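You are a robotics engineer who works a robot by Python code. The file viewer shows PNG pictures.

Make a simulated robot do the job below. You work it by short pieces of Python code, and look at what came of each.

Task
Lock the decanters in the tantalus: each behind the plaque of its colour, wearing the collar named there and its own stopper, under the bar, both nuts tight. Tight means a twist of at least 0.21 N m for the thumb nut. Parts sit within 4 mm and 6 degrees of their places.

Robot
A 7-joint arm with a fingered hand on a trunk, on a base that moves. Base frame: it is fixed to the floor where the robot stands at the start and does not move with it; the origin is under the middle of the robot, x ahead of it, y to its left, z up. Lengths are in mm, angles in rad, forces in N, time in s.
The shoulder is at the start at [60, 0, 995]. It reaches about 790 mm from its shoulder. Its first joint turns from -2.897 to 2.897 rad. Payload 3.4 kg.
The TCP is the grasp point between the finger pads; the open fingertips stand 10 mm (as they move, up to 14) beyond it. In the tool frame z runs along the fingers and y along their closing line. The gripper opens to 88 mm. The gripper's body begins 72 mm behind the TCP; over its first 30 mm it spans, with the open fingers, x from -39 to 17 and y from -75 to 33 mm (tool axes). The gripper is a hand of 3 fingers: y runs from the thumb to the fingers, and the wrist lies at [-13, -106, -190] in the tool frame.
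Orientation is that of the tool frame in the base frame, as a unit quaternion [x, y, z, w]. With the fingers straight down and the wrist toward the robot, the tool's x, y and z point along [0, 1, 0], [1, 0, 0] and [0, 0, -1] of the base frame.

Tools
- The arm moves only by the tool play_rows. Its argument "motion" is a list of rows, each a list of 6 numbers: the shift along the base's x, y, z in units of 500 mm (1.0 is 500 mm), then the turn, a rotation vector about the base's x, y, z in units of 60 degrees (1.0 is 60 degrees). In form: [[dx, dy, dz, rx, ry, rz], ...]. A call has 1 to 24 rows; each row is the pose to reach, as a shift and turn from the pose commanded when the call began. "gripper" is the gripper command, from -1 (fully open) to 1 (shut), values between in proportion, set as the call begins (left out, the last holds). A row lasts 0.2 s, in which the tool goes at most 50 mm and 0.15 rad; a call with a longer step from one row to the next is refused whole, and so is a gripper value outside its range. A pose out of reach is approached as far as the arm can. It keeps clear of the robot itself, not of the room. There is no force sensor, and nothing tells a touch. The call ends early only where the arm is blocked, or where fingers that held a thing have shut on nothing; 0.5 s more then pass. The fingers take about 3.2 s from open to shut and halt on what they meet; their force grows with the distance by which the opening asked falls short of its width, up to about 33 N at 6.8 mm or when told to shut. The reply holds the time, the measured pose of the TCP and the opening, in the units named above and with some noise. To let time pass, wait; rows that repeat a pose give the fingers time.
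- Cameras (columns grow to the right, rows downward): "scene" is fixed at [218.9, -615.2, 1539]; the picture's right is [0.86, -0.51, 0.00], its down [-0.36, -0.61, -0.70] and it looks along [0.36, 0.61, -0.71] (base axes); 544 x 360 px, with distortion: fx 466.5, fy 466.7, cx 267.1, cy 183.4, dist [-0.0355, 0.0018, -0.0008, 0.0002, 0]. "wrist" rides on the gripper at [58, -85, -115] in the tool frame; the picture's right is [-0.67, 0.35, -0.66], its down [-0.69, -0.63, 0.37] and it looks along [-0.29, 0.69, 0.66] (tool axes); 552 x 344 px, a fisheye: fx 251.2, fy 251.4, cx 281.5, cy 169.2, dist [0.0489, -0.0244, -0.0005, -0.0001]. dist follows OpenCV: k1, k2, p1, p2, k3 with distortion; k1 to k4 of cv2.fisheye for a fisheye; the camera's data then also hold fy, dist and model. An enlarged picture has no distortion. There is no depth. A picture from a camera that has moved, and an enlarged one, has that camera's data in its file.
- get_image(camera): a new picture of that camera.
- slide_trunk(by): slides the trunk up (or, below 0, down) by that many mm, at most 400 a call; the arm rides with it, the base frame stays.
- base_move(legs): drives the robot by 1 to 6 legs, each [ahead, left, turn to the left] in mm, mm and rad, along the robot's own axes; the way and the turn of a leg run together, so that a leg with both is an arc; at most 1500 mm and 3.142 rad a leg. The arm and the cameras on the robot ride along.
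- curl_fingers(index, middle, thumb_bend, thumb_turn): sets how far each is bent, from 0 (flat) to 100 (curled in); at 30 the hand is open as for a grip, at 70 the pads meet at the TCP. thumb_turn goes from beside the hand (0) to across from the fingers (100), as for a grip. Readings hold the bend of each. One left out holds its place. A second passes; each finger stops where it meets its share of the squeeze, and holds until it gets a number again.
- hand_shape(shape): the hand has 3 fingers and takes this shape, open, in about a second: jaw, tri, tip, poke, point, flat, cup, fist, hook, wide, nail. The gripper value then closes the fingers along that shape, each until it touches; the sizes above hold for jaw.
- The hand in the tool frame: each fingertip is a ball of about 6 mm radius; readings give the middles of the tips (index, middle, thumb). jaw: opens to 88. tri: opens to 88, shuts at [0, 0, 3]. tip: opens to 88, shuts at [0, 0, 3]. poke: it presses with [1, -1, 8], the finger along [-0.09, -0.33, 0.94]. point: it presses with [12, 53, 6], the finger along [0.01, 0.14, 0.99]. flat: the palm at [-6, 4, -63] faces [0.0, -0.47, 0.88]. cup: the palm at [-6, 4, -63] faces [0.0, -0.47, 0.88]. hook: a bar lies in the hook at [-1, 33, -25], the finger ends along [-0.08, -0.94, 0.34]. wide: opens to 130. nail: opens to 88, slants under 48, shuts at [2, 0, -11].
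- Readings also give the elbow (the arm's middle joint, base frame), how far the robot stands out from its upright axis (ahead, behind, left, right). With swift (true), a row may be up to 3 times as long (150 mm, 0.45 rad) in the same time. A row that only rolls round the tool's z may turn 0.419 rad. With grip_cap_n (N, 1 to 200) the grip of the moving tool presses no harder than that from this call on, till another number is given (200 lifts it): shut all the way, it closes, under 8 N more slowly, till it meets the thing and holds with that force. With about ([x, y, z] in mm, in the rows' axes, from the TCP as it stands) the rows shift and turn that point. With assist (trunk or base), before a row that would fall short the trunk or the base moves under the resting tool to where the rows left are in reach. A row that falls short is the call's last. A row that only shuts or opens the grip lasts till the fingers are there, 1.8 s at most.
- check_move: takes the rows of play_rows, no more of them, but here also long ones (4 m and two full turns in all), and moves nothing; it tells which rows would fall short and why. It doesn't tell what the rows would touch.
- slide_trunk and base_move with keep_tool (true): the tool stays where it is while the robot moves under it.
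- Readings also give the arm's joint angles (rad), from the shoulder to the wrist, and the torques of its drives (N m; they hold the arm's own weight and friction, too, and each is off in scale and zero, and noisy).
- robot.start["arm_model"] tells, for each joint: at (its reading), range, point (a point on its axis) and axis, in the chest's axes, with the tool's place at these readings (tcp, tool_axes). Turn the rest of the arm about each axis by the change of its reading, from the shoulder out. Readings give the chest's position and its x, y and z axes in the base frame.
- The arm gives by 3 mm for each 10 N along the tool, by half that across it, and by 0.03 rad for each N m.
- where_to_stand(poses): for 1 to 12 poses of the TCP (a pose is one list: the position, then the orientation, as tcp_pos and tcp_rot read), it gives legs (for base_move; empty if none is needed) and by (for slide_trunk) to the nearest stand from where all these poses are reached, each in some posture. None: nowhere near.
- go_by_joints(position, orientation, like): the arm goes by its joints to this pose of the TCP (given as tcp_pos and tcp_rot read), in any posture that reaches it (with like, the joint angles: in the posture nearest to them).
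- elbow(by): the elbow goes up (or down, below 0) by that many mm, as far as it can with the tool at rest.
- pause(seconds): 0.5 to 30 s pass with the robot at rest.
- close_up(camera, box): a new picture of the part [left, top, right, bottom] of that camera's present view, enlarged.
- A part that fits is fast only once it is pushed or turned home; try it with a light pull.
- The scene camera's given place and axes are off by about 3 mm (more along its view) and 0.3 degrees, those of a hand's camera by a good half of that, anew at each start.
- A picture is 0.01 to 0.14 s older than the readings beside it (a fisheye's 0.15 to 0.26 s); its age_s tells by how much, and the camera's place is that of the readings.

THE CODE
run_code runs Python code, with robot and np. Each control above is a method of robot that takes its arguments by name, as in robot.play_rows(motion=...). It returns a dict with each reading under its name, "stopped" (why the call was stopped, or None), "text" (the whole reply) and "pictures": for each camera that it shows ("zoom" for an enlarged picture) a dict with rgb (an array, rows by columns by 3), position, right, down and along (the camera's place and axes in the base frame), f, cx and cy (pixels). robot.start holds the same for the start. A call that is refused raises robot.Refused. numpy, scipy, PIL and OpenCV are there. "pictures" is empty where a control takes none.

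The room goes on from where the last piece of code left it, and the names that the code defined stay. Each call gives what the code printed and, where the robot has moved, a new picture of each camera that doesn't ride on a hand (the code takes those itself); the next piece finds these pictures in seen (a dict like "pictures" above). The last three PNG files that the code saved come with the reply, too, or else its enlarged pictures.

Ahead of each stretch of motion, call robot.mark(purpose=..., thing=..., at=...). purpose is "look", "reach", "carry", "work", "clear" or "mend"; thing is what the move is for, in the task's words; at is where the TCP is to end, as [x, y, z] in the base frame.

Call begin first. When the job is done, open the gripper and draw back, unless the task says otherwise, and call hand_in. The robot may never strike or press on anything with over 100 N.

Request:
begin()

```text
The code runs in /workdir/runs/start0.
time: 0.0
tcp_pos: [238.9, -299.5, 1078.8]
tcp_rot: [0.707, 0.707, 0.001, 0.001]
width: 87.6
shape: jaw
bend: [30.0, 30.0, 30.0, 97.0]
fingertips: [[4.5, 48.9, 2.1], [-9.3, 50.3, 2.9], [-0.2, -50.3, 2.2]]
joint angles: [1.079, -0.101, -0.241, 1.742, 0.614, 1.36, -1.41]
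joint torques: [-0.14, -4.09, 0.03, -4.2, 0.38, 0.01, 0.08]
elbow: [54.3, -9.3, 1256.7]
trunk travel left (down, up): [-468.0, 122.0]
robot x, y, heading: [0.9, 1.7, 0.001]
stands out: [303.0, 245.0, 239.0, 352.0]
chest position: [0.1, 0.5, 995.9]
chest axes: [[1.0, 0.0, 0.0008], [0.0, 1.0, -0.0001], [-0.0008, 0.0001, 1.0]]
at 0 s; pictures: scene
```

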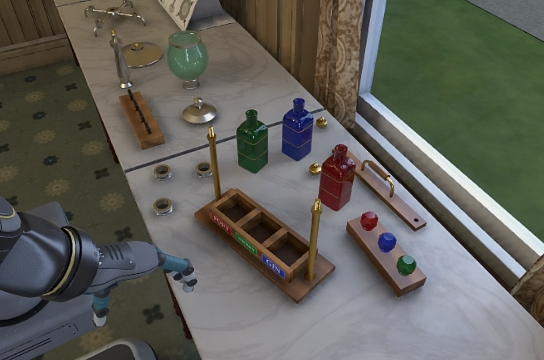

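```python
import pprint
s=robot.start
for k,v in s.items():
    if k!='pictures': print(k, v)
p=s['pictures']['scene']
print({k:v for k,v in p.items() if k!='rgb'})
from PIL import Image
def save(p,name,sc=1):
    im=Image.fromarray(np.asarray(p['rgb']).astype(np.uint8))
    if sc!=1: im=im.resize((int(im.width*sc),int(im.height*sc)),Image.LANCZOS)
    im.save(name)
save(p,'s.png',2.5)
z=robot.close_up(camera='scene',box=[185,170,345,310]); print(z['text'])
save(z['pictures']['zoom'],'z.png')
print({k:v for k,v in z['pictures']['zoom'].items() if k!='rgb'}, z['pictures']['zoom']['rgb'].shape)
w=robot.get_image(camera='wrist'); save(w['pictures']['wrist'],'w.png',2)
print({k:v for k,v in w['pictures']['wrist'].items() if k!='rgb'})
```

```text
stopped None
text time: 0.0
tcp_pos: [238.9, -299.5, 1078.8]
tcp_rot: [0.707, 0.707, 0.001, 0.001]
width: 87.6
shape: jaw
bend: [30.0, 30.0, 30.0, 97.0]
fingertips: [[4.5, 48.9, 2.1], [-9.3, 50.3, 2.9], [-0.2, -50.3, 2.2]]
joint angles: [1.079, -0.101, -0.241, 1.742, 0.614, 1.36, -1.41]
joint torques: [-0.14, -4.09, 0.03, -4.2, 0.38, 0.01, 0.08]
elbow: [54.3, -9.3, 1256.7]
trunk travel left (down, up): [-468.0, 122.0]
robot x, y, heading: [0.9, 1.7, 0.001]
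stands out: [303.0, 245.0, 239.0, 352.0]
chest position: [0.1, 0.5, 995.9]
chest axes: [[1.0, 0.0, 0.0008], [0.0, 1.0, -0.0001], [-0.0008, 0.0001, 1.0]]
time 0.0
tcp_pos [238.9, -299.5, 1078.8]
tcp_rot [0.707, 0.707, 0.001, 0.001]
width 87.6
shape jaw
bend [30.0, 30.0, 30.0, 97.0]
fingertips [[4.5, 48.9, 2.1], [-9.3, 50.3, 2.9], [-0.2, -50.3, 2.2]]
joint angles [1.079, -0.101, -0.241, 1.742, 0.614, 1.36, -1.41]
joint torques [-0.14, -4.09, 0.03, -4.2, 0.38, 0.01, 0.08]
elbow [54.3, -9.3, 1256.7]
trunk travel left (down, up) [-468.0, 122.0]
robot x, y, heading [0.9, 1.7, 0.001]
stands out [303.0, 245.0, 239.0, 352.0]
chest position [0.1, 0.5, 995.9]
chest axes [[1.0, 0.0, 0.0008], [0.0, 1.0, -0.0001], [-0.0008, 0.0001, 1.0]]
arm_model {'at': [1.07879, -0.10175, -0.24086, 1.74236, 0.61383, 1.36031, -1.41005], 'range': [[-2.86234, 2.86234], [-1.46608, 2.05949], [-2.56563, 2.56563], [0.03491, 2.56563], [-2.86234, 2.86234], [-2.00713, 2.00713], [-3.00197, 3.00197]], 'point': [[60.7, -0.1, -153.2], [60.8, -0.1, 0.3], [57.1, 6.8, 78.0], [56.9, -9.9, 262.7], [81.7, -108.5, 289.6], [134.6, -312.4, 274.2], [176.7, -312.4, 218.2]], 'axis': [[-0.0008, 0.0001, -1.0], [0.8814, 0.4723, -0.0006], [-0.0472, 0.0893, 0.9949], [0.9681, 0.2495, 0.0235], [0.2506, -0.9653, -0.0731], [0.7888, 0.1598, 0.5935], [0.6012, 0.0002, -0.7991]], 'slides': [False, False, False, False, False, False, False], 'tcp': [240.4, -299.7, 84.3], 'tool_axes': [[0.0001, 1.0, 0.0003], [1.0, -0.0001, -0.0008], [-0.0008, 0.0003, -1.0]]}
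{'position': array([ 218.9, -615.2, 1539. ]), 'right': array([ 0.8612, -0.5083,  0.    ]), 'down': array([-0.3605, -0.6107, -0.705 ]), 'along': array([ 0.3584,  0.6071, -0.7092]), 'f': 466.5, 'cx': 267.1, 'cy': 183.4, 'fy': 466.7, 'dist': array([-0.0355,  0.0018, -0.0008,  0.0002,  0.    ]), 'model': 'radial', 'age_s': 0.039}
2.55 times; it has an f, cx and cy of its own
{'position': array([ 218.9, -615.2, 1539. ]), 'right': array([ 0.8612, -0.5083,  0.    ]), 'down': array([-0.3605, -0.6107, -0.705 ]), 'along': array([ 0.3584,  0.6071, -0.7092]), 'f': 1189.4, 'cx': 277.3, 'cy': 34.1, 'age_s': 0.039} (358, 544, 3)
{'position': array([ 154.3, -241. , 1194.6]), 'right': array([ 0.3485, -0.6688,  0.6567]), 'down': array([-0.6286, -0.6865, -0.3656]), 'along': array([ 0.6953, -0.2854, -0.6596]), 'f': 251.2, 'cx': 281.5, 'cy': 169.2, 'fy': 251.4, 'dist': array([ 0.0489, -0.0244, -0.0005, -0.0001]), 'model': 'fisheye', 'age_s': 0.17}
at 0 s; pictures: s.png, z.png, w.png
```

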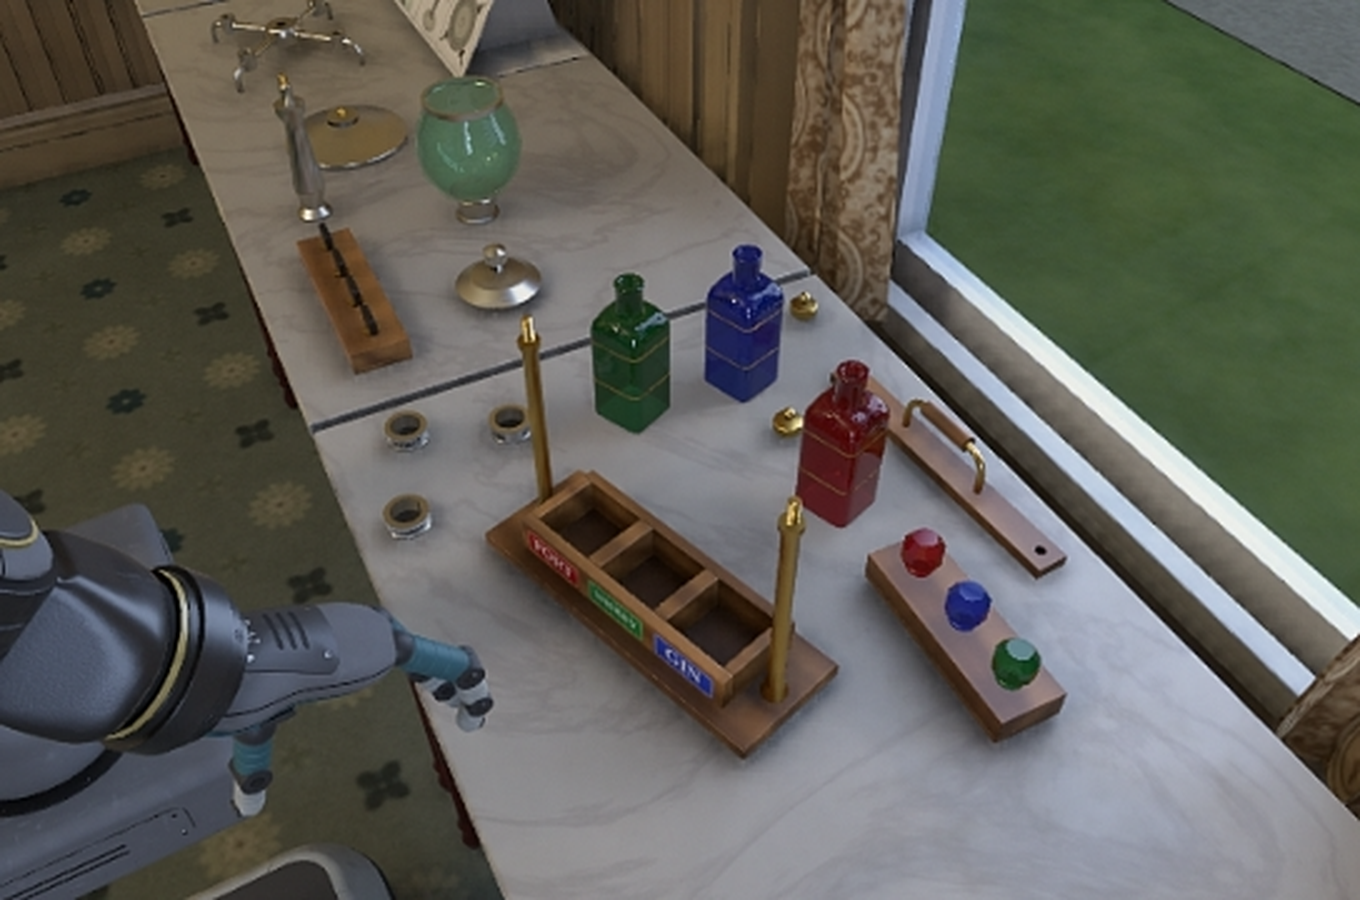

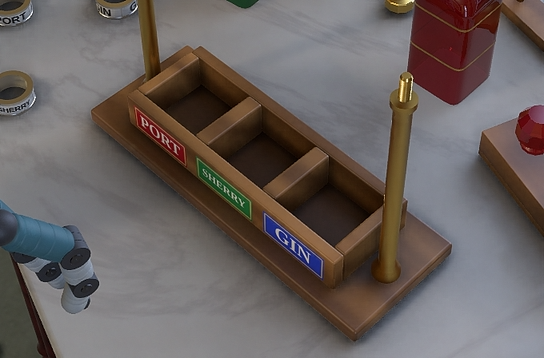

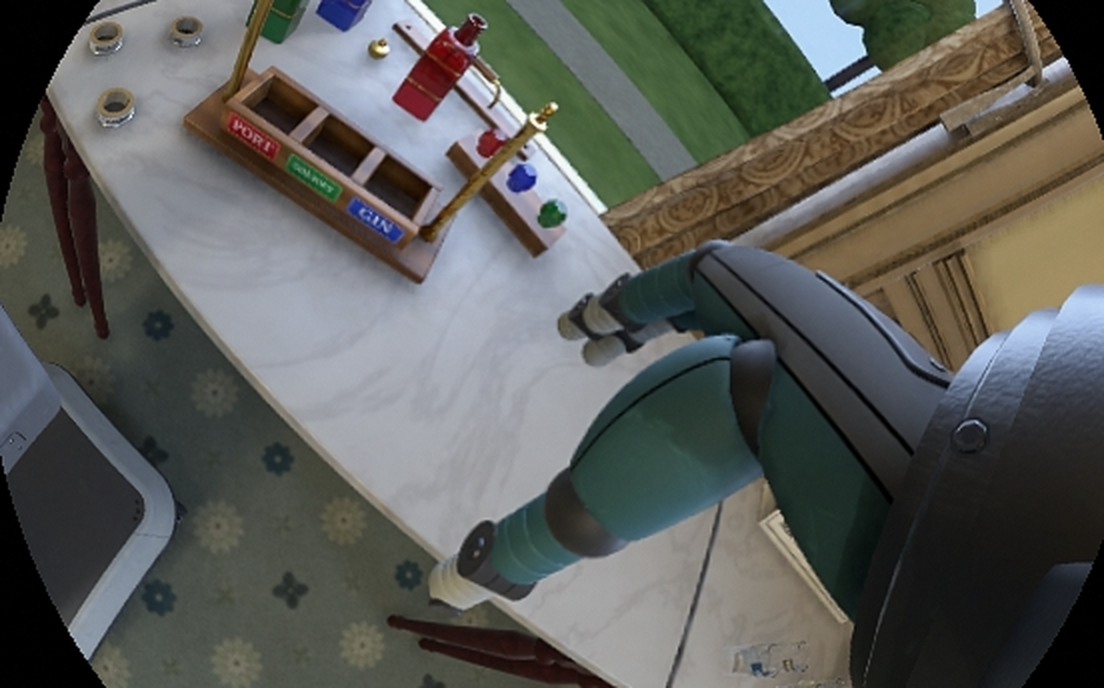

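```python
import cv2
from PIL import ImageDraw
from scipy.spatial.transform import Rotation as Rot
np.set_printoptions(precision=2,suppress=True,linewidth=160)
def camR(p): return np.array([p['right'],p['down'],p['along']],float)
def K(p): return np.array([[p['f'],0,p['cx']],[0,p.get('fy',p['f']),p['cy']],[0,0,1]],float)
def ray(p,u,v):
    pts=np.array([[[u,v]]],float)
    m=p.get('model')
    if m=='fisheye': q=cv2.fisheye.undistortPoints(pts,K(p),np.array(p['dist'],float))[0,0]
    elif m=='radial': q=cv2.undistortPoints(pts,K(p),np.array(p['dist'],float))[0,0]
    else: q=np.array([(u-p['cx'])/p['f'],(v-p['cy'])/p.get('fy',p['f'])])
    d=camR(p).T@np.array([q[0],q[1],1.]); return np.array(p['position'],float),d/np.linalg.norm(d)
def proj(p,X):
    X=np.atleast_2d(np.array(X,float)); c=(X-np.array(p['position']))@camR(p).T
    m=p.get('model')
    if m=='fisheye': return cv2.fisheye.projectPoints(c[None],np.zeros(3),np.zeros(3),K(p),np.array(p['dist'],float))[0][0]
    if m=='radial': return cv2.projectPoints(c,np.zeros(3),np.zeros(3),K(p),np.array(p['dist'],float))[0][:,0]
    return np.c_[c[:,0]/c[:,2]*p['f']+p['cx'],c[:,1]/c[:,2]*p.get('fy',p['f'])+p['cy']]
def onz(p,u,v,z):
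    o,d=ray(p,u,v); return o+d*(z-o[2])/d[2]
def tri(obs):
    A=np.zeros((3,3));b=np.zeros(3);rs=[]
    for p,u,v in obs:
        o,d=ray(p,u,v);M=np.eye(3)-np.outer(d,d);A+=M;b+=M@o;rs.append((o,M))
    X=np.linalg.solve(A,b); return X,[round(float(np.linalg.norm(M@(X-o))),1) for o,M in rs]
def zoom(cam,cx,cy,w,name=None,sc=2):
    h=w*(360/544 if cam=='scene' else 344/552)
    W,H=(544,360) if cam=='scene' else (552,344)
    l=min(max(cx-w/2,0),W-w);t=min(max(cy-h/2,0),H-h)
    p=robot.close_up(camera=cam,box=[l,t,l+w,t+h])['pictures']['zoom']
    if name: save(p,name,sc)
    return p
S0=robot.start['pictures']['scene']; W0=w['pictures']['wrist']
Z={}
Z['col']=zoom('scene',183,188,90,'a.png')
Z['gb']=zoom('scene',280,135,130,'b.png')
Z['r']=zoom('scene',360,185,140,'c.png')
```

```text
at 0 s; pictures: a.png, b.png, c.png
```

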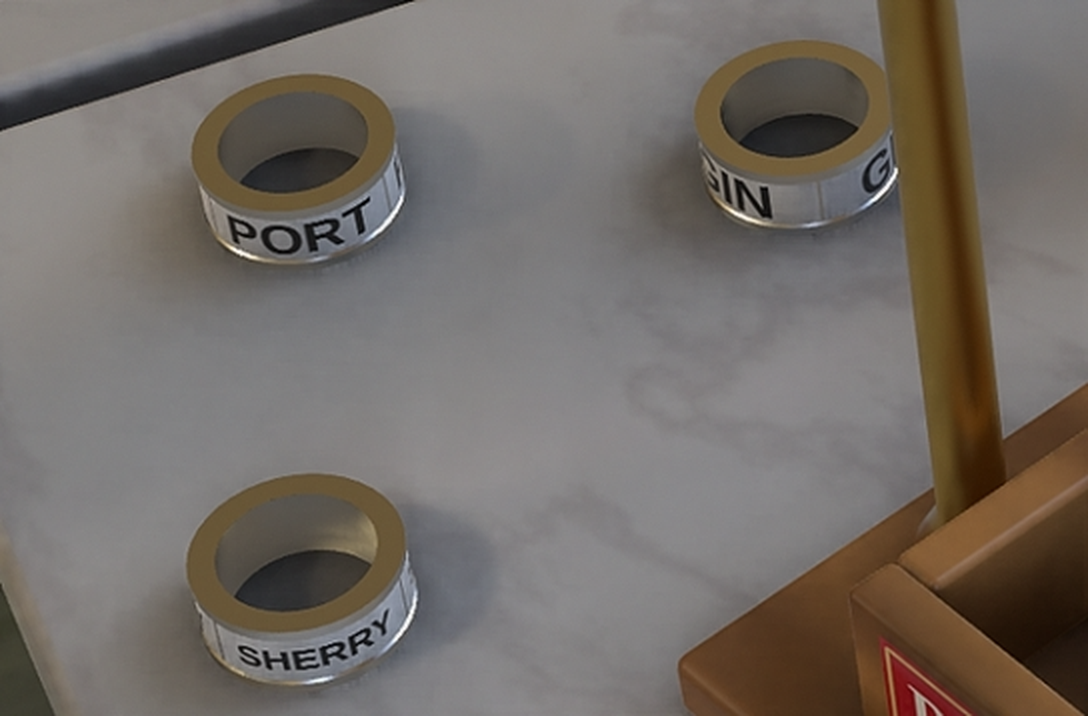

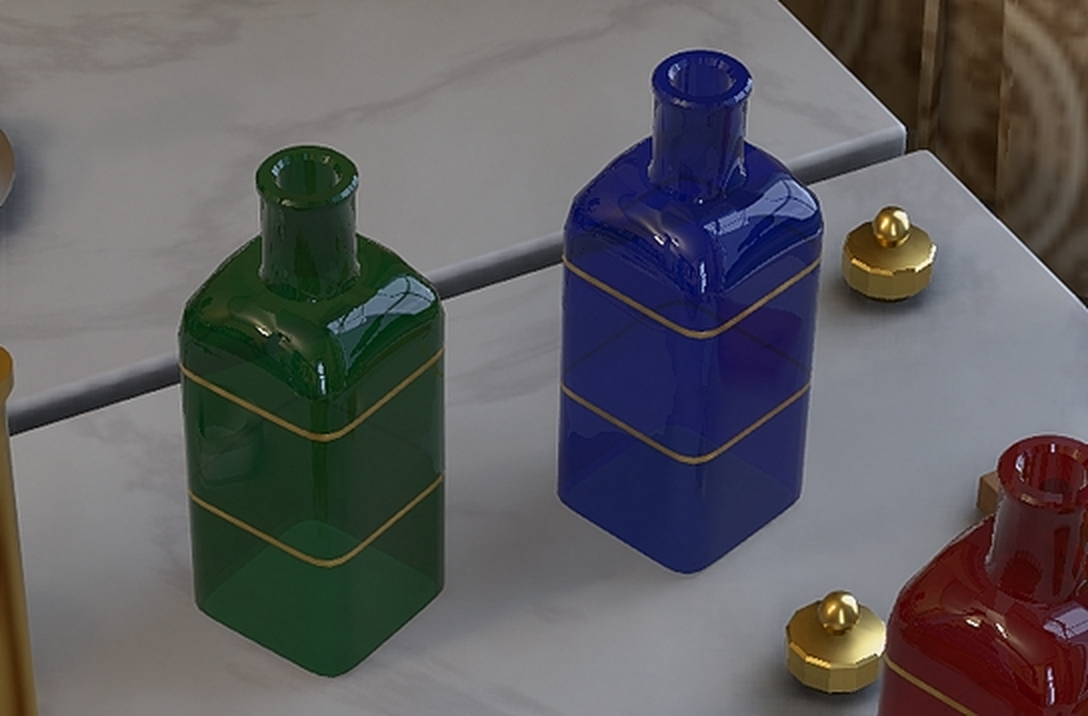

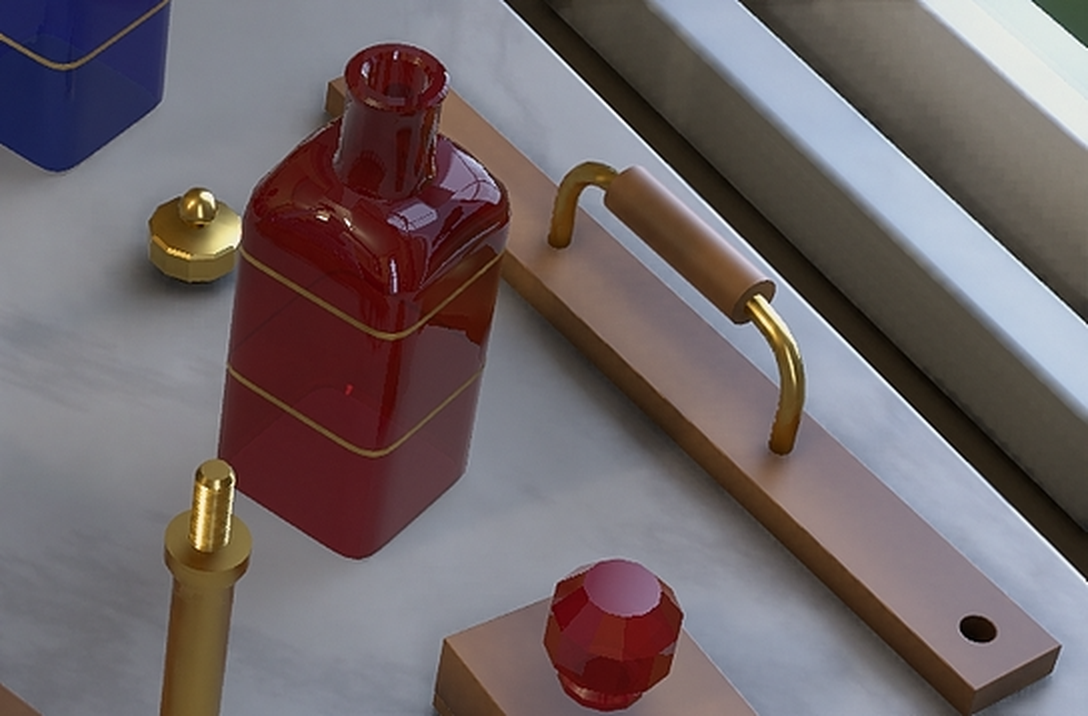

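```python
Z['st']=zoom('scene',386,250,135,'a.png')
Z['t1']=zoom('scene',225,175,160,'b.png')
Z['t2']=zoom('scene',290,250,160,'c.png')
```

```text
at 0 s; pictures: a.png, b.png, c.png
```

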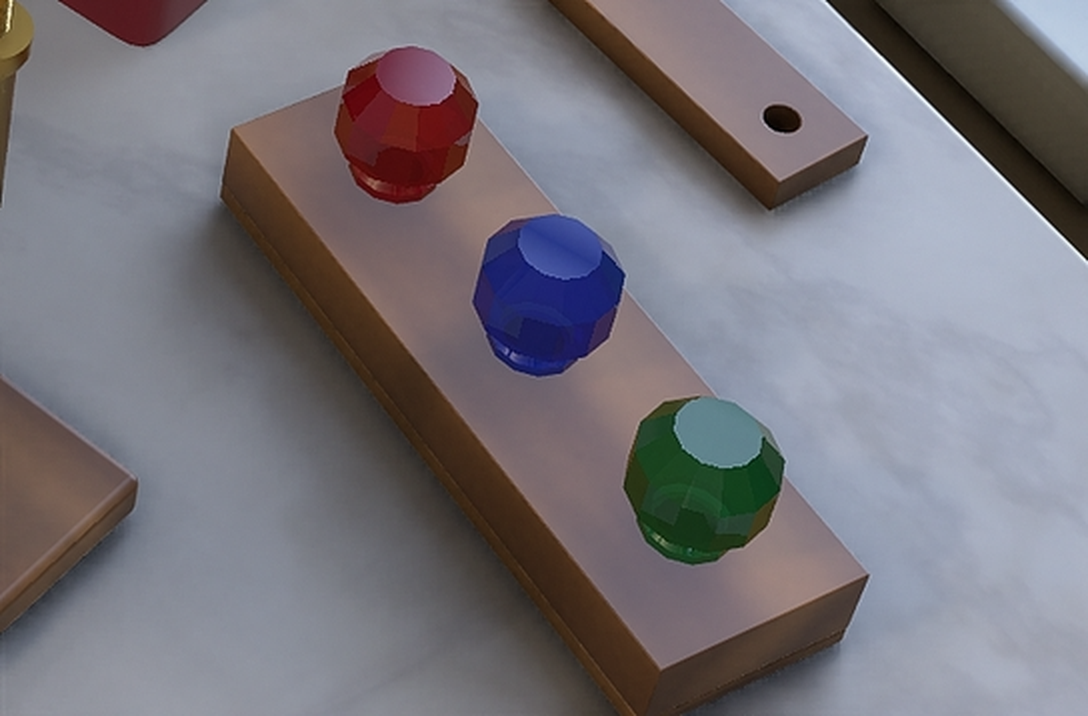

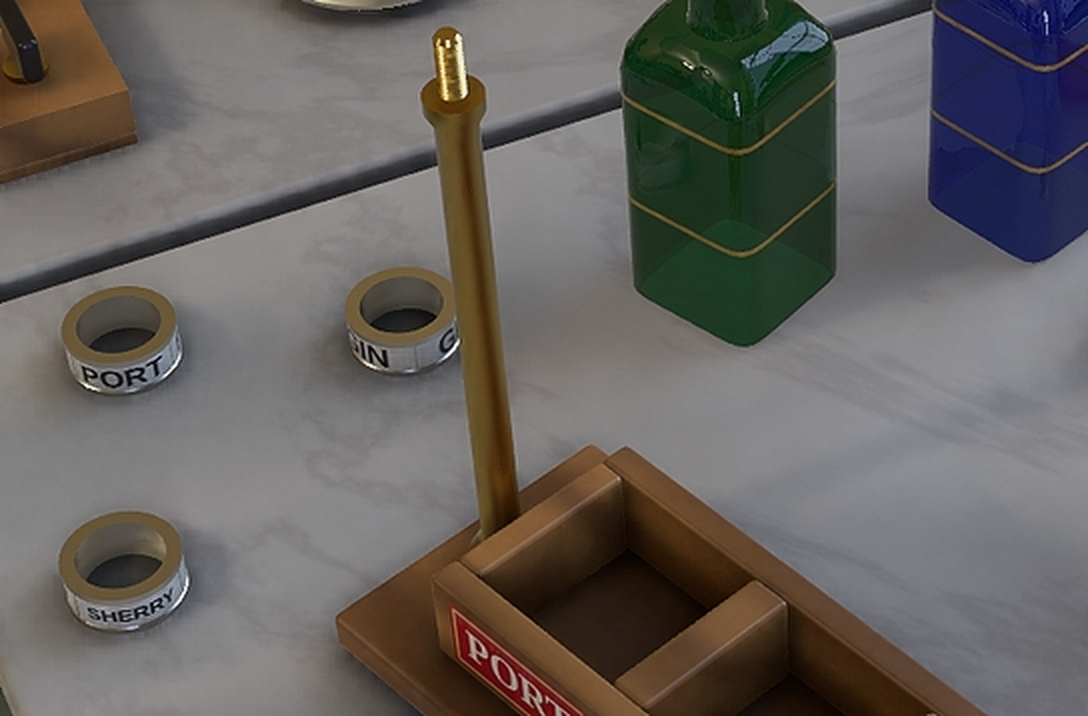

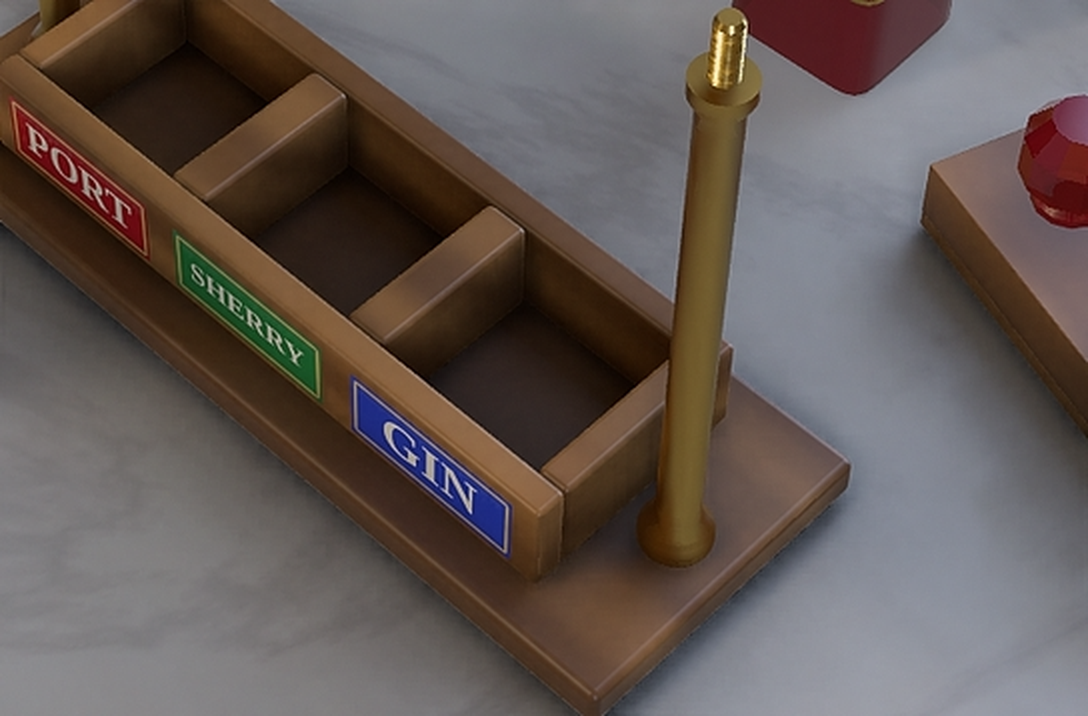

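```python
Z['w1']=zoom('wrist',90,40,130,'d.png')
Z['w2']=zoom('wrist',160,90,170,'e.png')
Z['w3']=zoom('wrist',240,65,210,'f.png')
```

```text
at 0 s; pictures: d.png, e.png, f.png
```

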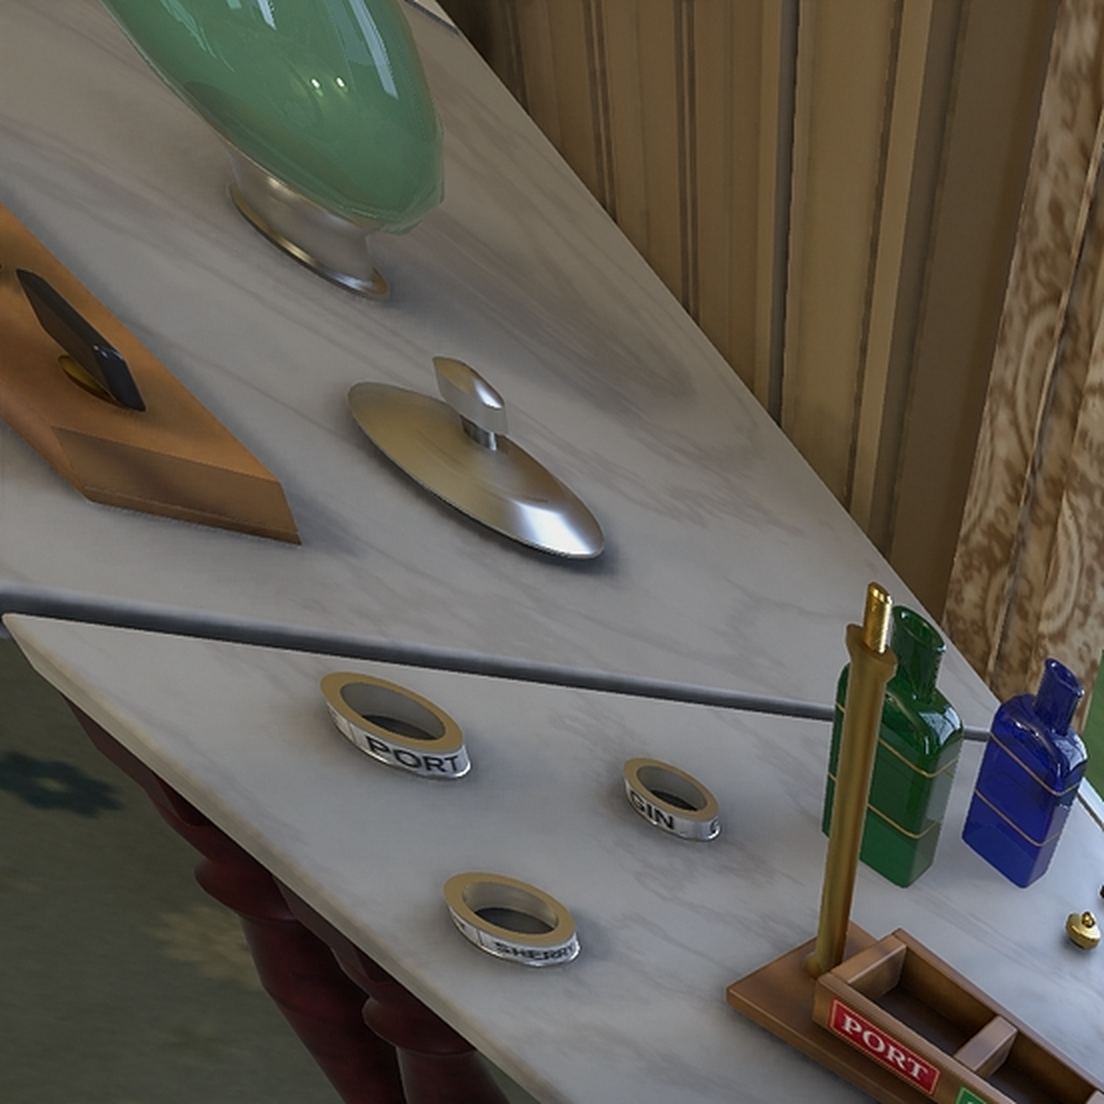

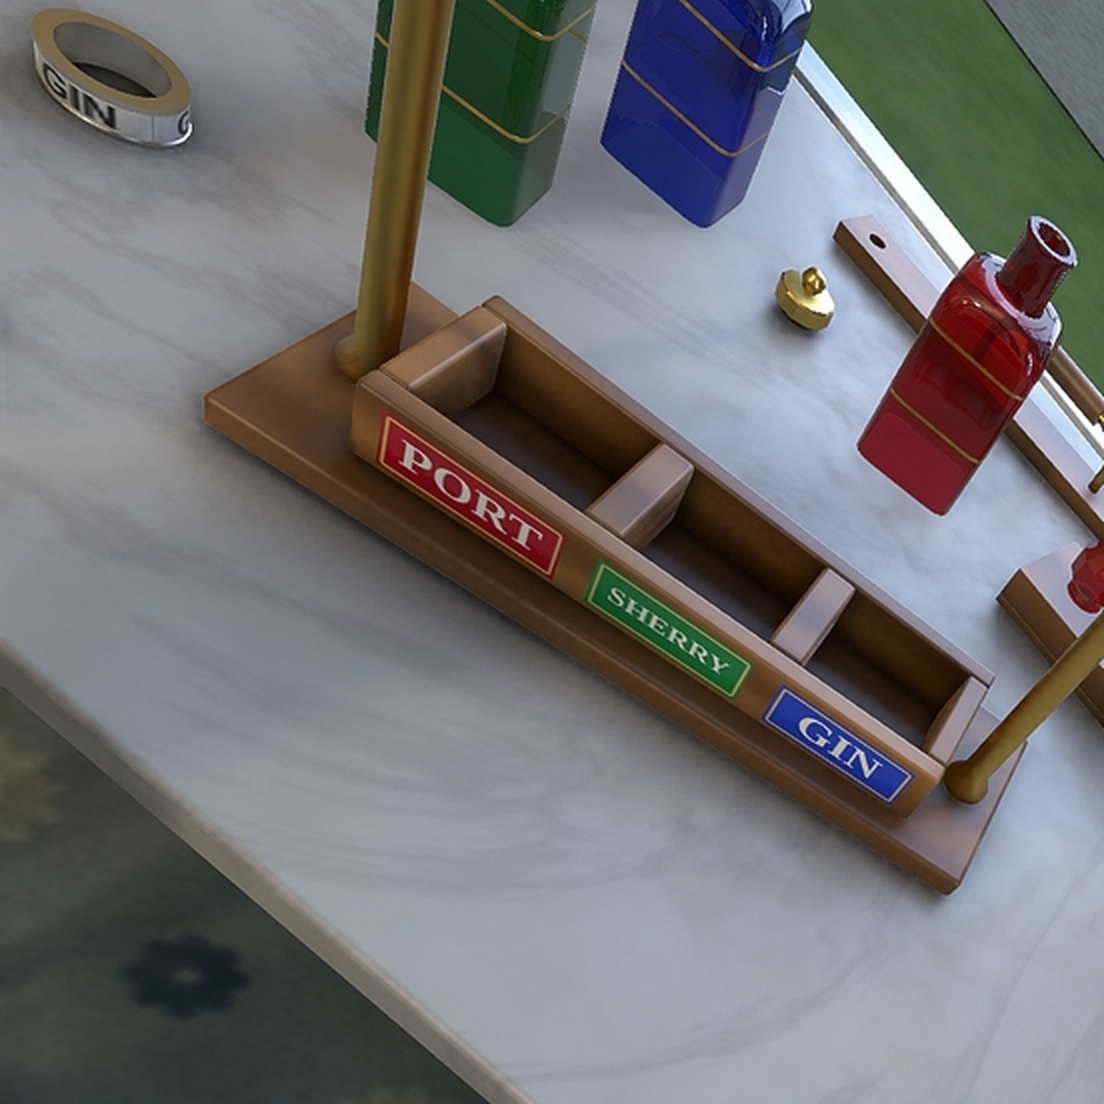

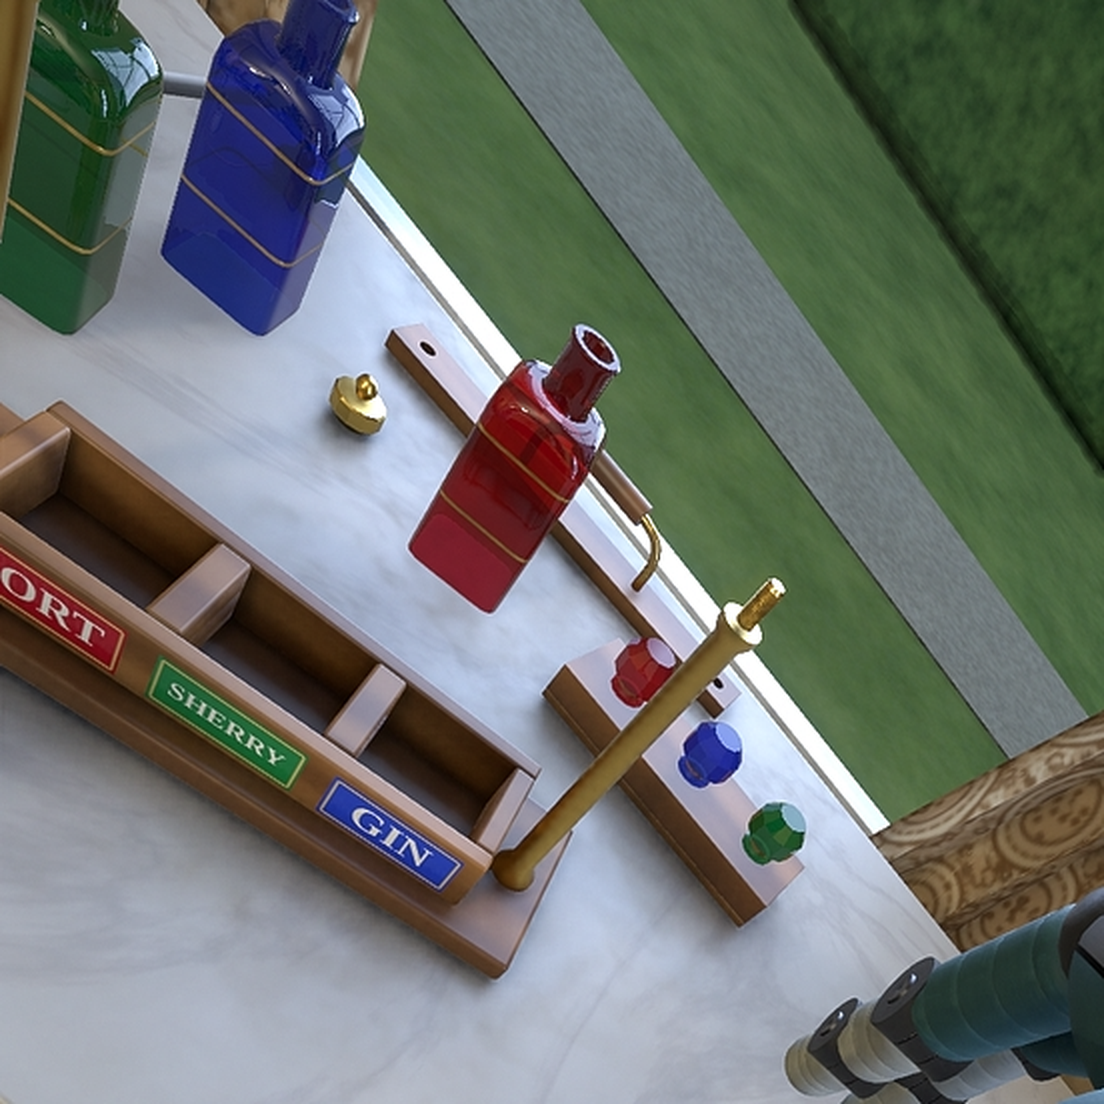

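```python
def O(k,u,v,sc=2):
    p=Z[k] if isinstance(k,str) else k
    return (p,(u+.5)/sc-.5,(v+.5)/sc-.5)
def T(name,*obs):
    X,r=tri([O(*o) for o in obs]); print(name,X,r); return X
print({k:v for k,v in Z['w1'].items() if k!='rgb'})
T('colPORT',('col',294,142),('w1',392,712))
T('colGIN',('col',795,107),('w1',671,788))
T('colSH',('col',297,552),('w1',509,908))
T('postL top',('t1',447,33),('w1',880,589))
T('postR top',('t2',731,17),('w3',777,586))
T('postR sh',('t2',725,78),('w3',742,624))
T('green top',('gb',307,176),('w1',918,630))
T('blue top',('gb',702,77),('w1',1064,678))
T('red top',('r',396,76),('w3',596,349))
T('red top',('r',396,76),('w2',1052,241))
T('nut ball',('gb',839,611),('w2',813,281))
T('st red',('st',415,76),('w3',661,653))
T('st blue',('st',559,247),('w3',728,738))
T('st green',('st',719,433),('w3',792,818))
T('base FL',('t1',337,619),('w2',205,398))
T('base FR',('t2',594,699),('w2',957,883))
T('frame FR',('t2',549,510),('w2',940,778))
T('frame BL',('t1',626,448),('w2',497,296))
T('bar hole',('st',782,118),('w3',718,683))
T('rack BL',('st',232,129),('w3',566,664))
T('rack R',('st',868,575),('w3',804,866))
T('rack Rf',('st',660,670),('w3',767,905))
T('GIN tl',('t2',353,377),('w2',783,686))
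T('GIN br',('t2',508,558),('w2',888,804))
T('PORT tl',('t2',11,98),('w2',387,414))
T('PORT br',('t2',148,257),('w2',552,577))
```

```text
{'position': array([ 154.3, -241. , 1194.6]), 'right': array([ 0.35, -0.67,  0.66]), 'down': array([-0.63, -0.69, -0.37]), 'along': array([ 0.7 , -0.29, -0.66]), 'f': 315.5, 'cx': 676.5, 'cy': 676.5, 'age_s': 0.17}
colPORT [413.37 215.05 774.81] [6.9, 6.9]
colGIN [503.79 171.78 776.44] [6.9, 6.9]
colSH [375.82 116.91 766.74] [6.0, 6.0]
postL top [477.74  37.69 998.82] [6.1, 6.1]
postR top [ 546.36 -218.23  997.68] [4.6, 4.6]
postR sh [ 546.83 -218.22  975.69] [4.5, 4.5]
green top [617.11 133.3  917.4 ] [6.3, 6.3]
blue top [732.89 116.68 917.75] [6.1, 6.1]
red top [716.54 -66.66 918.39] [5.6, 5.6]
red top [716.41 -66.75 918.64] [5.7, 5.7]
nut ball [732.36  30.85 786.29] [5.9, 5.9]
st red [ 714.65 -185.19  829.96] [4.9, 4.9]
st blue [ 709.51 -246.51  829.66] [4.5, 4.5]
st green [ 705.52 -307.65  828.97] [4.3, 4.3]
base FL [426.05  52.46 768.57] [5.5, 5.5]
base FR [ 501.13 -249.63  775.21] [4.0, 4.0]
frame FR [ 509.29 -210.96  811.19] [4.1, 4.1]
frame BL [525.34  36.32 811.2 ] [5.9, 5.9]
bar hole [ 827.41 -215.49  776.81] [5.0, 5.0]
rack BL [ 687.35 -152.45  792.56] [5.2, 5.2]
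rack R [ 732.61 -340.76  792.81] [4.6, 4.6]
rack Rf [ 671.83 -335.81  793.81] [4.5, 4.5]
GIN tl [ 487.31 -140.86  805.92] [4.4, 4.4]
GIN br [ 502.76 -201.87  780.22] [3.9, 3.9]
PORT tl [449.1    7.86 804.91] [5.3, 5.3]
PORT br [464.85 -52.92 780.47] [4.6, 4.6]
at 0 s; pictures: none, as the robot has not moved
```

```python
np.set_printoptions(precision=4)
for i in range(5):
    r=robot.get_image(camera='wrist'); p=r['pictures']['wrist']; print(p['position'],p['along'],p['right'],[k for k in r if k!='pictures'] if i==0 else '', r.get('tcp_pos'))
print(r['text'])
np.set_printoptions(precision=2)
def pose(r): return np.array(r['tcp_pos'],float),Rot.from_quat(r['tcp_rot']).as_matrix()
P0,R0=pose(robot.start)
tips=P0+np.array(robot.start['fingertips'])@R0.T
def draw(p,name,pts=(),lines=(),balls=(),sc=2,crop=None):
    im=Image.fromarray(np.asarray(p['rgb']).astype(np.uint8)); im=im.resize((int(im.width*sc),int(im.height*sc)),Image.LANCZOS); d=ImageDraw.Draw(im)
    f=lambda X:(proj(p,X)+.5)*sc-.5
    for X in pts:
        u,v=f(X)[0]; d.line([u-5,v,u+5,v],fill=(255,0,255)); d.line([u,v-5,u,v+5],fill=(255,0,255))
    for L in lines:
        d.line([tuple(x) for x in f(L)],fill=(0,255,255))
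    for X,rad in balls:
        v=X-p['position'];v/=np.linalg.norm(v);a=np.cross(v,[0,0,1.]);a/=np.linalg.norm(a);b=np.cross(v,a)
        t=np.linspace(0,2*np.pi,40)[:,None]; d.line([tuple(x) for x in f(X+rad*(a*np.cos(t)+b*np.sin(t)))],fill=(255,255,0))
    if crop: im=im.crop(crop)
    im.save(name)
print(proj(S0,tips),proj(W0,tips))
Z['h1']=zoom('scene',145,295,130); draw(Z['h1'],'a.png',tips,balls=[(t,6) for t in tips])
Z['h2']=zoom('wrist',265,225,250); draw(Z['h2'],'b.png',tips,balls=[(t,6) for t in tips])
```

```text
[ 154.3 -241.  1194.6] [ 0.6953 -0.2854 -0.6596] [ 0.3485 -0.6688  0.6567] ['stopped', 'text', 'taken'] None
[ 154.3 -241.  1194.6] [ 0.6953 -0.2854 -0.6596] [ 0.3485 -0.6688  0.6567]  None
[ 154.3 -241.  1194.6] [ 0.6953 -0.2854 -0.6596] [ 0.3485 -0.6688  0.6567]  None
[ 154.3 -241.  1194.6] [ 0.6953 -0.2854 -0.6596] [ 0.3485 -0.6688  0.6567]  None
[ 154.3 -241.  1194.6] [ 0.6953 -0.2854 -0.6596] [ 0.3485 -0.6688  0.6567]  None
taken
[[179.15 273.09]
 [185.05 281.61]
 [ 97.53 314.66]] [[288.67 164.07]
 [300.5  175.87]
 [230.1  290.  ]]
at 0 s; pictures: a.png, b.png
```

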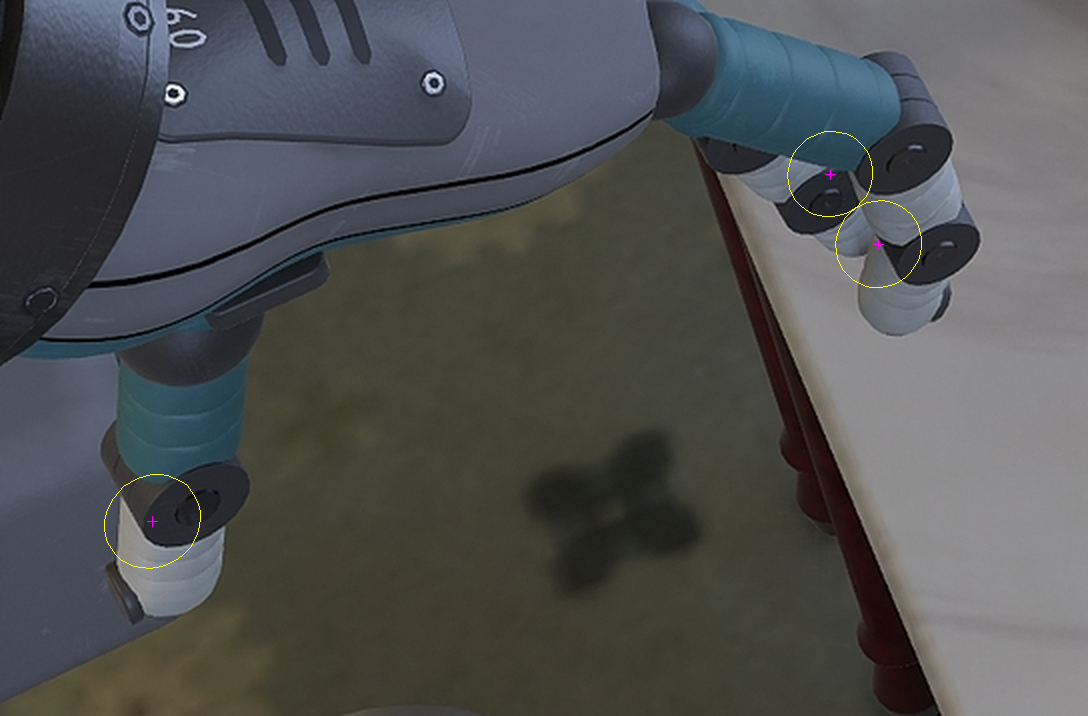

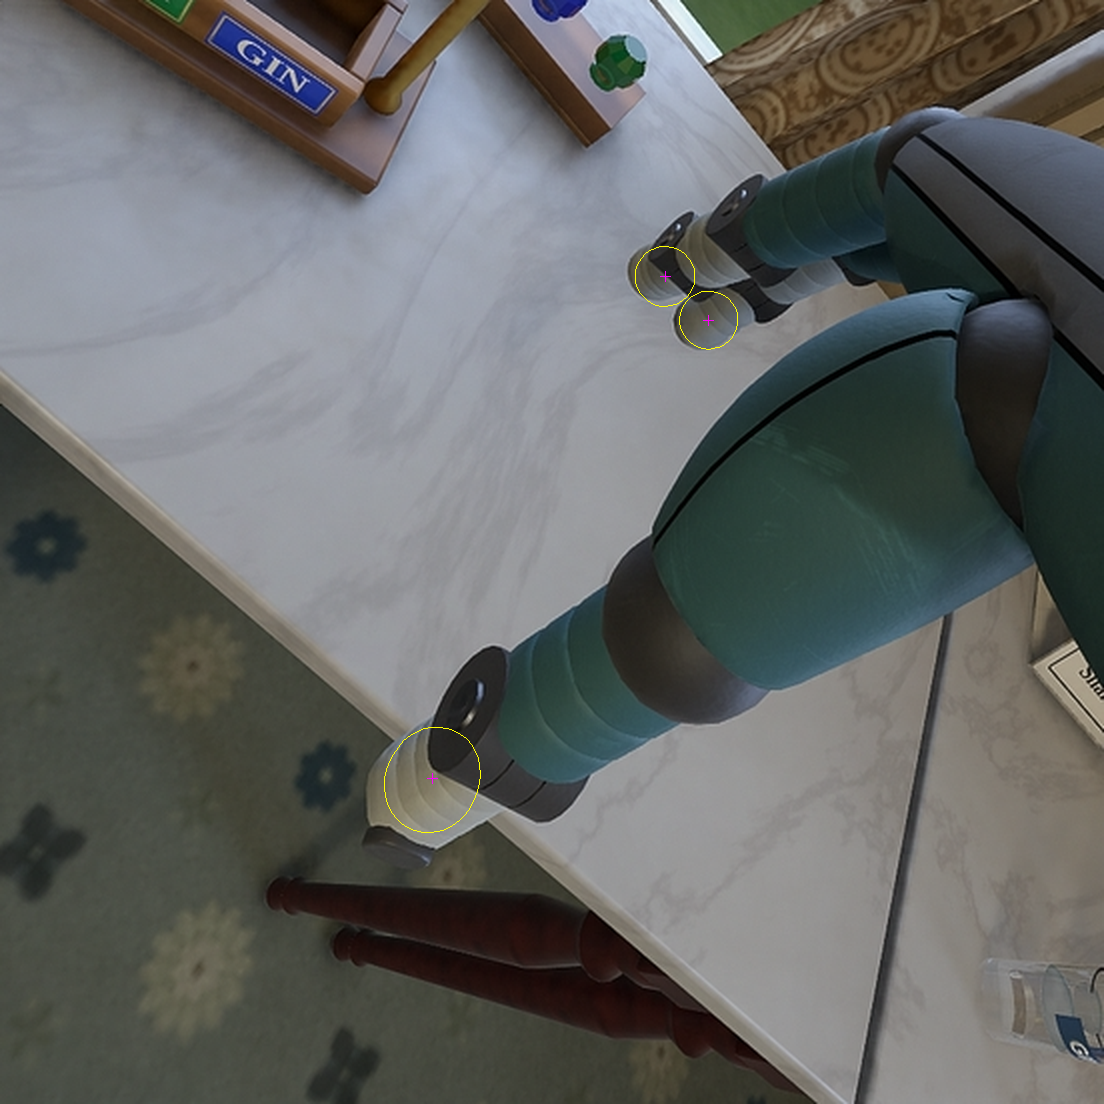

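```python
from scipy.optimize import least_squares
OBS=[]  # (name, pic, u, v, sigma_px)
def isscene(p): return np.linalg.norm(np.array(p['position'])-S0['position'])<1
def A(name,*obs,sig=0.7):
    for o in obs:
        p,u,v=O(*o); OBS.append((name,p,u,v,sig))
A('cP',('col',294,142),('w1',391,711),sig=1)
A('cG',('col',795,107),('w1',671,788),sig=1)
A('cS',('col',297,552),('w1',509,908),sig=1)
A('pL',('t1',447,33),('w1',880,589))
A('pR',('t2',731,17),('w3',777,586))
A('pRs',('t2',725,78),('w3',742,624))
A('gT',('gb',307,176),('w1',918,630))
A('bT',('gb',702,77),('w1',1064,678))
A('rT',('r',396,76),('w3',596,349),('w2',1052,241))
A('n1',('gb',839,611),('w2',813,281))
A('sr',('st',415,76),('w3',661,653))
A('sb',('st',559,247),('w3',728,738))
A('sg',('st',719,433),('w3',792,818))
A('baseFL',('t1',337,619),('w2',205,398),sig=2)
A('baseFR',('t2',594,699),('w2',957,883),sig=2)
A('frBL',('t1',626,448),('w2',497,296),sig=1.5)
A('hR',('st',782,118),('w3',718,683))
A('rk1',('st',232,129),('w3',566,664))
A('rk2',('st',868,575),('w3',804,866))
A('rk3',('st',660,670),('w3',767,905))
A('GINtl',('t2',353,377),('w2',783,686))
A('GINbr',('t2',508,558),('w2',888,804))
A('PORTtl',('t2',11,98),('w2',387,414))
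A('PORTbr',('t2',148,257),('w2',552,577))
FIX={}
FIX['ti0']=tips[0];FIX['tm0']=tips[1];FIX['tt0']=tips[2]
A('tm0',('h1',899,293),('h2',704,320),sig=3)
A('tt0',('h1',171,568),('h2',421,790),sig=4)
A('ti0',('h2',658,273),sig=3)
EQZ=[['cP','cG','cS'],['pL','pR'],['gT','bT','rT'],['sr','sb','sg'],['rk1','rk2','rk3'],['GINtl','PORTtl'],['GINbr','PORTbr']]
VERT=[['pR','pRs']]
CAL={'s':np.zeros(6),'w':np.zeros(6),'st':{}}
def skey(p): return tuple(np.round(p['position'],1))
def corr(p,cal=None):
    cal=cal or CAL
    q=dict(p); R=camR(p); U,_,Vt=np.linalg.svd(R);R=U@Vt
    c=cal['s'] if isscene(p) else cal['w']+cal['st'].get(skey(p),0)
    q['position']=np.array(p['position'])+R.T@c[:3]
    R2=(R.T@Rot.from_rotvec(c[3:]/1000).as_matrix()).T
    q['right'],q['down'],q['along']=R2
    return q
def BA(verbose=True):
    global CAL,PT
    names=sorted({o[0] for o in OBS if o[0] not in FIX})
    sts=sorted({skey(o[1]) for o in OBS if not isscene(o[1])})
    X0=np.array([tri([(corr(o[1]),o[2],o[3]) for o in OBS if o[0]==n])[0] for n in names])
    x0=np.r_[CAL['s'],CAL['w'],np.zeros(6*len(sts)),X0.ravel()]
    pics={id(o[1]):o[1] for o in OBS}
    grp={k:[o for o in OBS if id(o[1])==k] for k in pics}
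    def unpack(x):
        cal={'s':x[:6],'w':x[6:12],'st':{s:x[12+6*i:18+6*i] for i,s in enumerate(sts)}}
        P=dict(zip(names,x[12+6*len(sts):].reshape(-1,3)));P.update(FIX);return cal,P
    def res(x):
        cal,P=unpack(x);r=[]
        for k,g in grp.items():
            q=corr(pics[k],cal); uv=proj(q,np.array([P[o[0]] for o in g]))
            r.append(((uv-np.array([o[2:4] for o in g]))/np.array([[o[4]] for o in g])).ravel())
        r.append(cal['s']/np.array([3,3,5,5.2,5.2,5.2])); r.append(cal['w']/np.array([1.7,1.7,2.5,3,3,3]))
        for s in sts: r.append(cal['st'][s]/np.array([.4,.4,.4,1.5,1.5,1.5]))
        for g in EQZ:
            g=[n for n in g if n in P]
            if len(g)>1: z=np.array([P[n][2] for n in g]); r.append((z-z.mean())/.2)
        for a,b in VERT: r.append((P[a]-P[b])[:2]/.2)
        return np.concatenate(r)
    s=least_squares(res,x0,loss='soft_l1',f_scale=2)
    CAL,PT=unpack(s.x); cov=np.linalg.inv(s.jac.T@s.jac); sd=np.sqrt(np.diag(cov))
    print('cost',s.cost,'n',len(s.fun)-len(s.x)); print('scene',CAL['s'],sd[:6]); print('wrist',CAL['w'],sd[6:12])
    for k in sts: print(np.array(k),CAL['st'][k])
    if verbose:
        for i,n in enumerate(names):
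            e=[np.round(proj(corr(o[1]),PT[n])[0]-o[2:4],1).tolist() for o in OBS if o[0]==n]
            print(n,PT[n],sd[12+6*len(sts)+3*i:][:3],'maxerr',np.abs(e).max())
BA()
```

```text
cost 8.270822998966379 n 56
scene [-0.26 -3.52  0.52  5.38 -4.69  0.87] [1.75 1.71 3.49 2.65 2.96 2.72]
wrist [ 0.75  0.15  2.38 -0.43  1.42  0.43] [0.79 0.77 1.25 2.53 2.51 2.39]
[ 154.3 -241.  1194.6] [ 0.04  0.01  0.06 -0.11  0.35  0.11]
GINbr [ 494.77 -203.51  797.01] [2.38 1.48 2.98] maxerr 0.7
GINtl [ 479.97 -143.85  821.33] [2.32 1.73 2.82] maxerr 0.1
PORTbr [457.86 -58.44 797.08] [2.31 2.29 2.98] maxerr 0.6
PORTtl [442.4    0.37 821.35] [2.26 2.69 2.83] maxerr 0.2
bT [727.47 113.78 925.66] [4.54 3.81 2.57] maxerr 0.6
baseFL [418.8   41.74 788.79] [3.09 4.41 5.33] maxerr 0.1
baseFR [ 493.96 -249.48  790.04] [2.87 1.94 4.35] maxerr 0.5
cG [498.86 165.68 788.15] [3.45 5.14 4.43] maxerr 0.5
cP [409.57 206.99 788.14] [2.82 5.56 4.43] maxerr 0.6
cS [369.77 103.12 788.15] [2.33 4.53 4.43] maxerr 0.2
frBL [518.57  30.37 824.75] [3.38 3.66 4.03] maxerr 0.1
gT [612.75 129.61 925.64] [3.65 3.84 2.57] maxerr 0.7
hR [ 816.67 -215.25  788.73] [5.29 2.14 3.99] maxerr 0.1
n1 [723.29  26.63 798.65] [4.76 3.48 3.87] maxerr 0.3
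pL [ 476.42   37.29 1003.64] [2.31 2.72 1.57] maxerr 0.3
pR [ 542.19 -217.63 1003.65] [2.35 1.2  1.55] maxerr 0.1
pRs [ 542.2  -217.65  982.36] [2.35 1.2  1.67] maxerr 0.1
rT [710.63 -67.71 925.71] [4.11 2.42 2.56] maxerr 0.4
rk1 [ 678.52 -153.59  804.53] [3.89 2.04 3.26] maxerr 0.2
rk2 [ 723.   -338.65  804.5 ] [4.1  1.61 3.26] maxerr 0.5
rk3 [ 663.69 -333.46  804.53] [3.6  1.48 3.26] maxerr 0.6
sb [ 701.29 -245.58  840.  ] [3.92 1.63 3.01] maxerr 0.3
sg [ 696.78 -306.04  839.97] [3.83 1.51 3.01] maxerr 0.4
sr [ 706.57 -185.21  840.01] [4.03 1.88 3.01] maxerr 0.3
at 0 s; pictures: none, as the robot has not moved
```

```python
def Q(k,u,v,z):
    p,u,v=O(k,u,v); return onz(corr(p),u,v,z)
def TT(name,*obs):
    X,r=tri([(corr(O(*o)[0]),)+O(*o)[1:] for o in obs]); print(name,X,r); return X
def H(k,u,v,xy):
    p,u,v=O(k,u,v); o,d=ray(corr(p),u,v); t=((np.array(xy)[:2]-o[:2])@d[:2])/(d[:2]@d[:2]); X=o+t*d; return X[2],np.linalg.norm(X[:2]-np.array(xy)[:2])
def ortho(p,cx,cy,z,w,h=None,res=.25):
    # picture up = +x, left = +y
    h=h or w; n,m=int(h/res),int(w/res)
    ys=cy-(np.arange(m)-(m-1)/2)*res; xs=cx-(np.arange(n)-(n-1)/2)*res
    Y,X=np.meshgrid(ys,xs); P=np.c_[X.ravel(),Y.ravel(),np.full(X.size,z)]
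    uv=proj(corr(p),P).reshape(n,m,2).astype(np.float32)
    return cv2.remap(np.asarray(p['rgb']).astype(np.uint8),uv[...,0],uv[...,1],cv2.INTER_CUBIC)
TT('rack bot',('st',220,196),('w3',543,693))
print(H('st',220,196,PT['rk1']),H('st',843,640,PT['rk2']))
c=Q('st',868,134,PT['hR'][2]);print(c,H('st',860,165,c), Q('st',780,181,PT['hR'][2]))
TT('floor corner',('t1',627,549),('w2',493,388))
TT('red bot',('r',357,558),('w3',490,612))
for n,k,pts,top in [('g','gb',[(185,370),(305,434),(345,433),(440,353)],'gT'),('b','gb',[(568,265),(683,331),(718,331),(816,263)],'bT'),('r','r',[(246,254),(368,331),(408,331),(498,257)],'rT')]:
    P=[Q(k,u,v,862) for u,v in pts]; c=PT[top][:2]
    for a,b in((0,1),(2,3)):
        d=(P[b]-P[a])[:2];d/=np.linalg.norm(d); print(n,np.degrees(np.arctan2(d[1],d[0])),np.cross(np.r_[d,0],np.r_[c-P[a][:2],0])[2])
Z['t']=zoom('scene',262,240,150)
Image.fromarray(ortho(Z['t'],510,-90,826,300,170)).save('a.png')
Image.fromarray(ortho(Z['w2'],510,-90,826,300,170)).save('b.png')
Image.fromarray(ortho(S0,600,-40,775,900,700,.8)).save('c.png')
```

```text
rack bot [ 678.26 -153.8   777.89] [0.2, 0.2]
(np.float64(777.129505987193), np.float64(0.009201192344871269)) (np.float64(777.3118328354732), np.float64(0.5498565687802919))
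[ 832.39 -230.99  788.73] (np.float64(776.4027541813579), np.float64(0.8009225991621255)) [ 801.01 -231.18  788.73]
floor corner [510.6   17.87 793.35] [0.1, 0.1]
red bot [ 691.28 -101.17  779.77] [0.2, 0.2]
g -69.56739946683233 24.28021871093518
g 22.649947479230217 25.375137612564153
b -74.24339130521922 24.738649462327913
b 15.815154194493784 25.288143713870003
r -75.36540815907358 24.661237208450707
r 15.413079924131589 26.086919415544617
at 0 s; pictures: a.png, b.png, c.png
```

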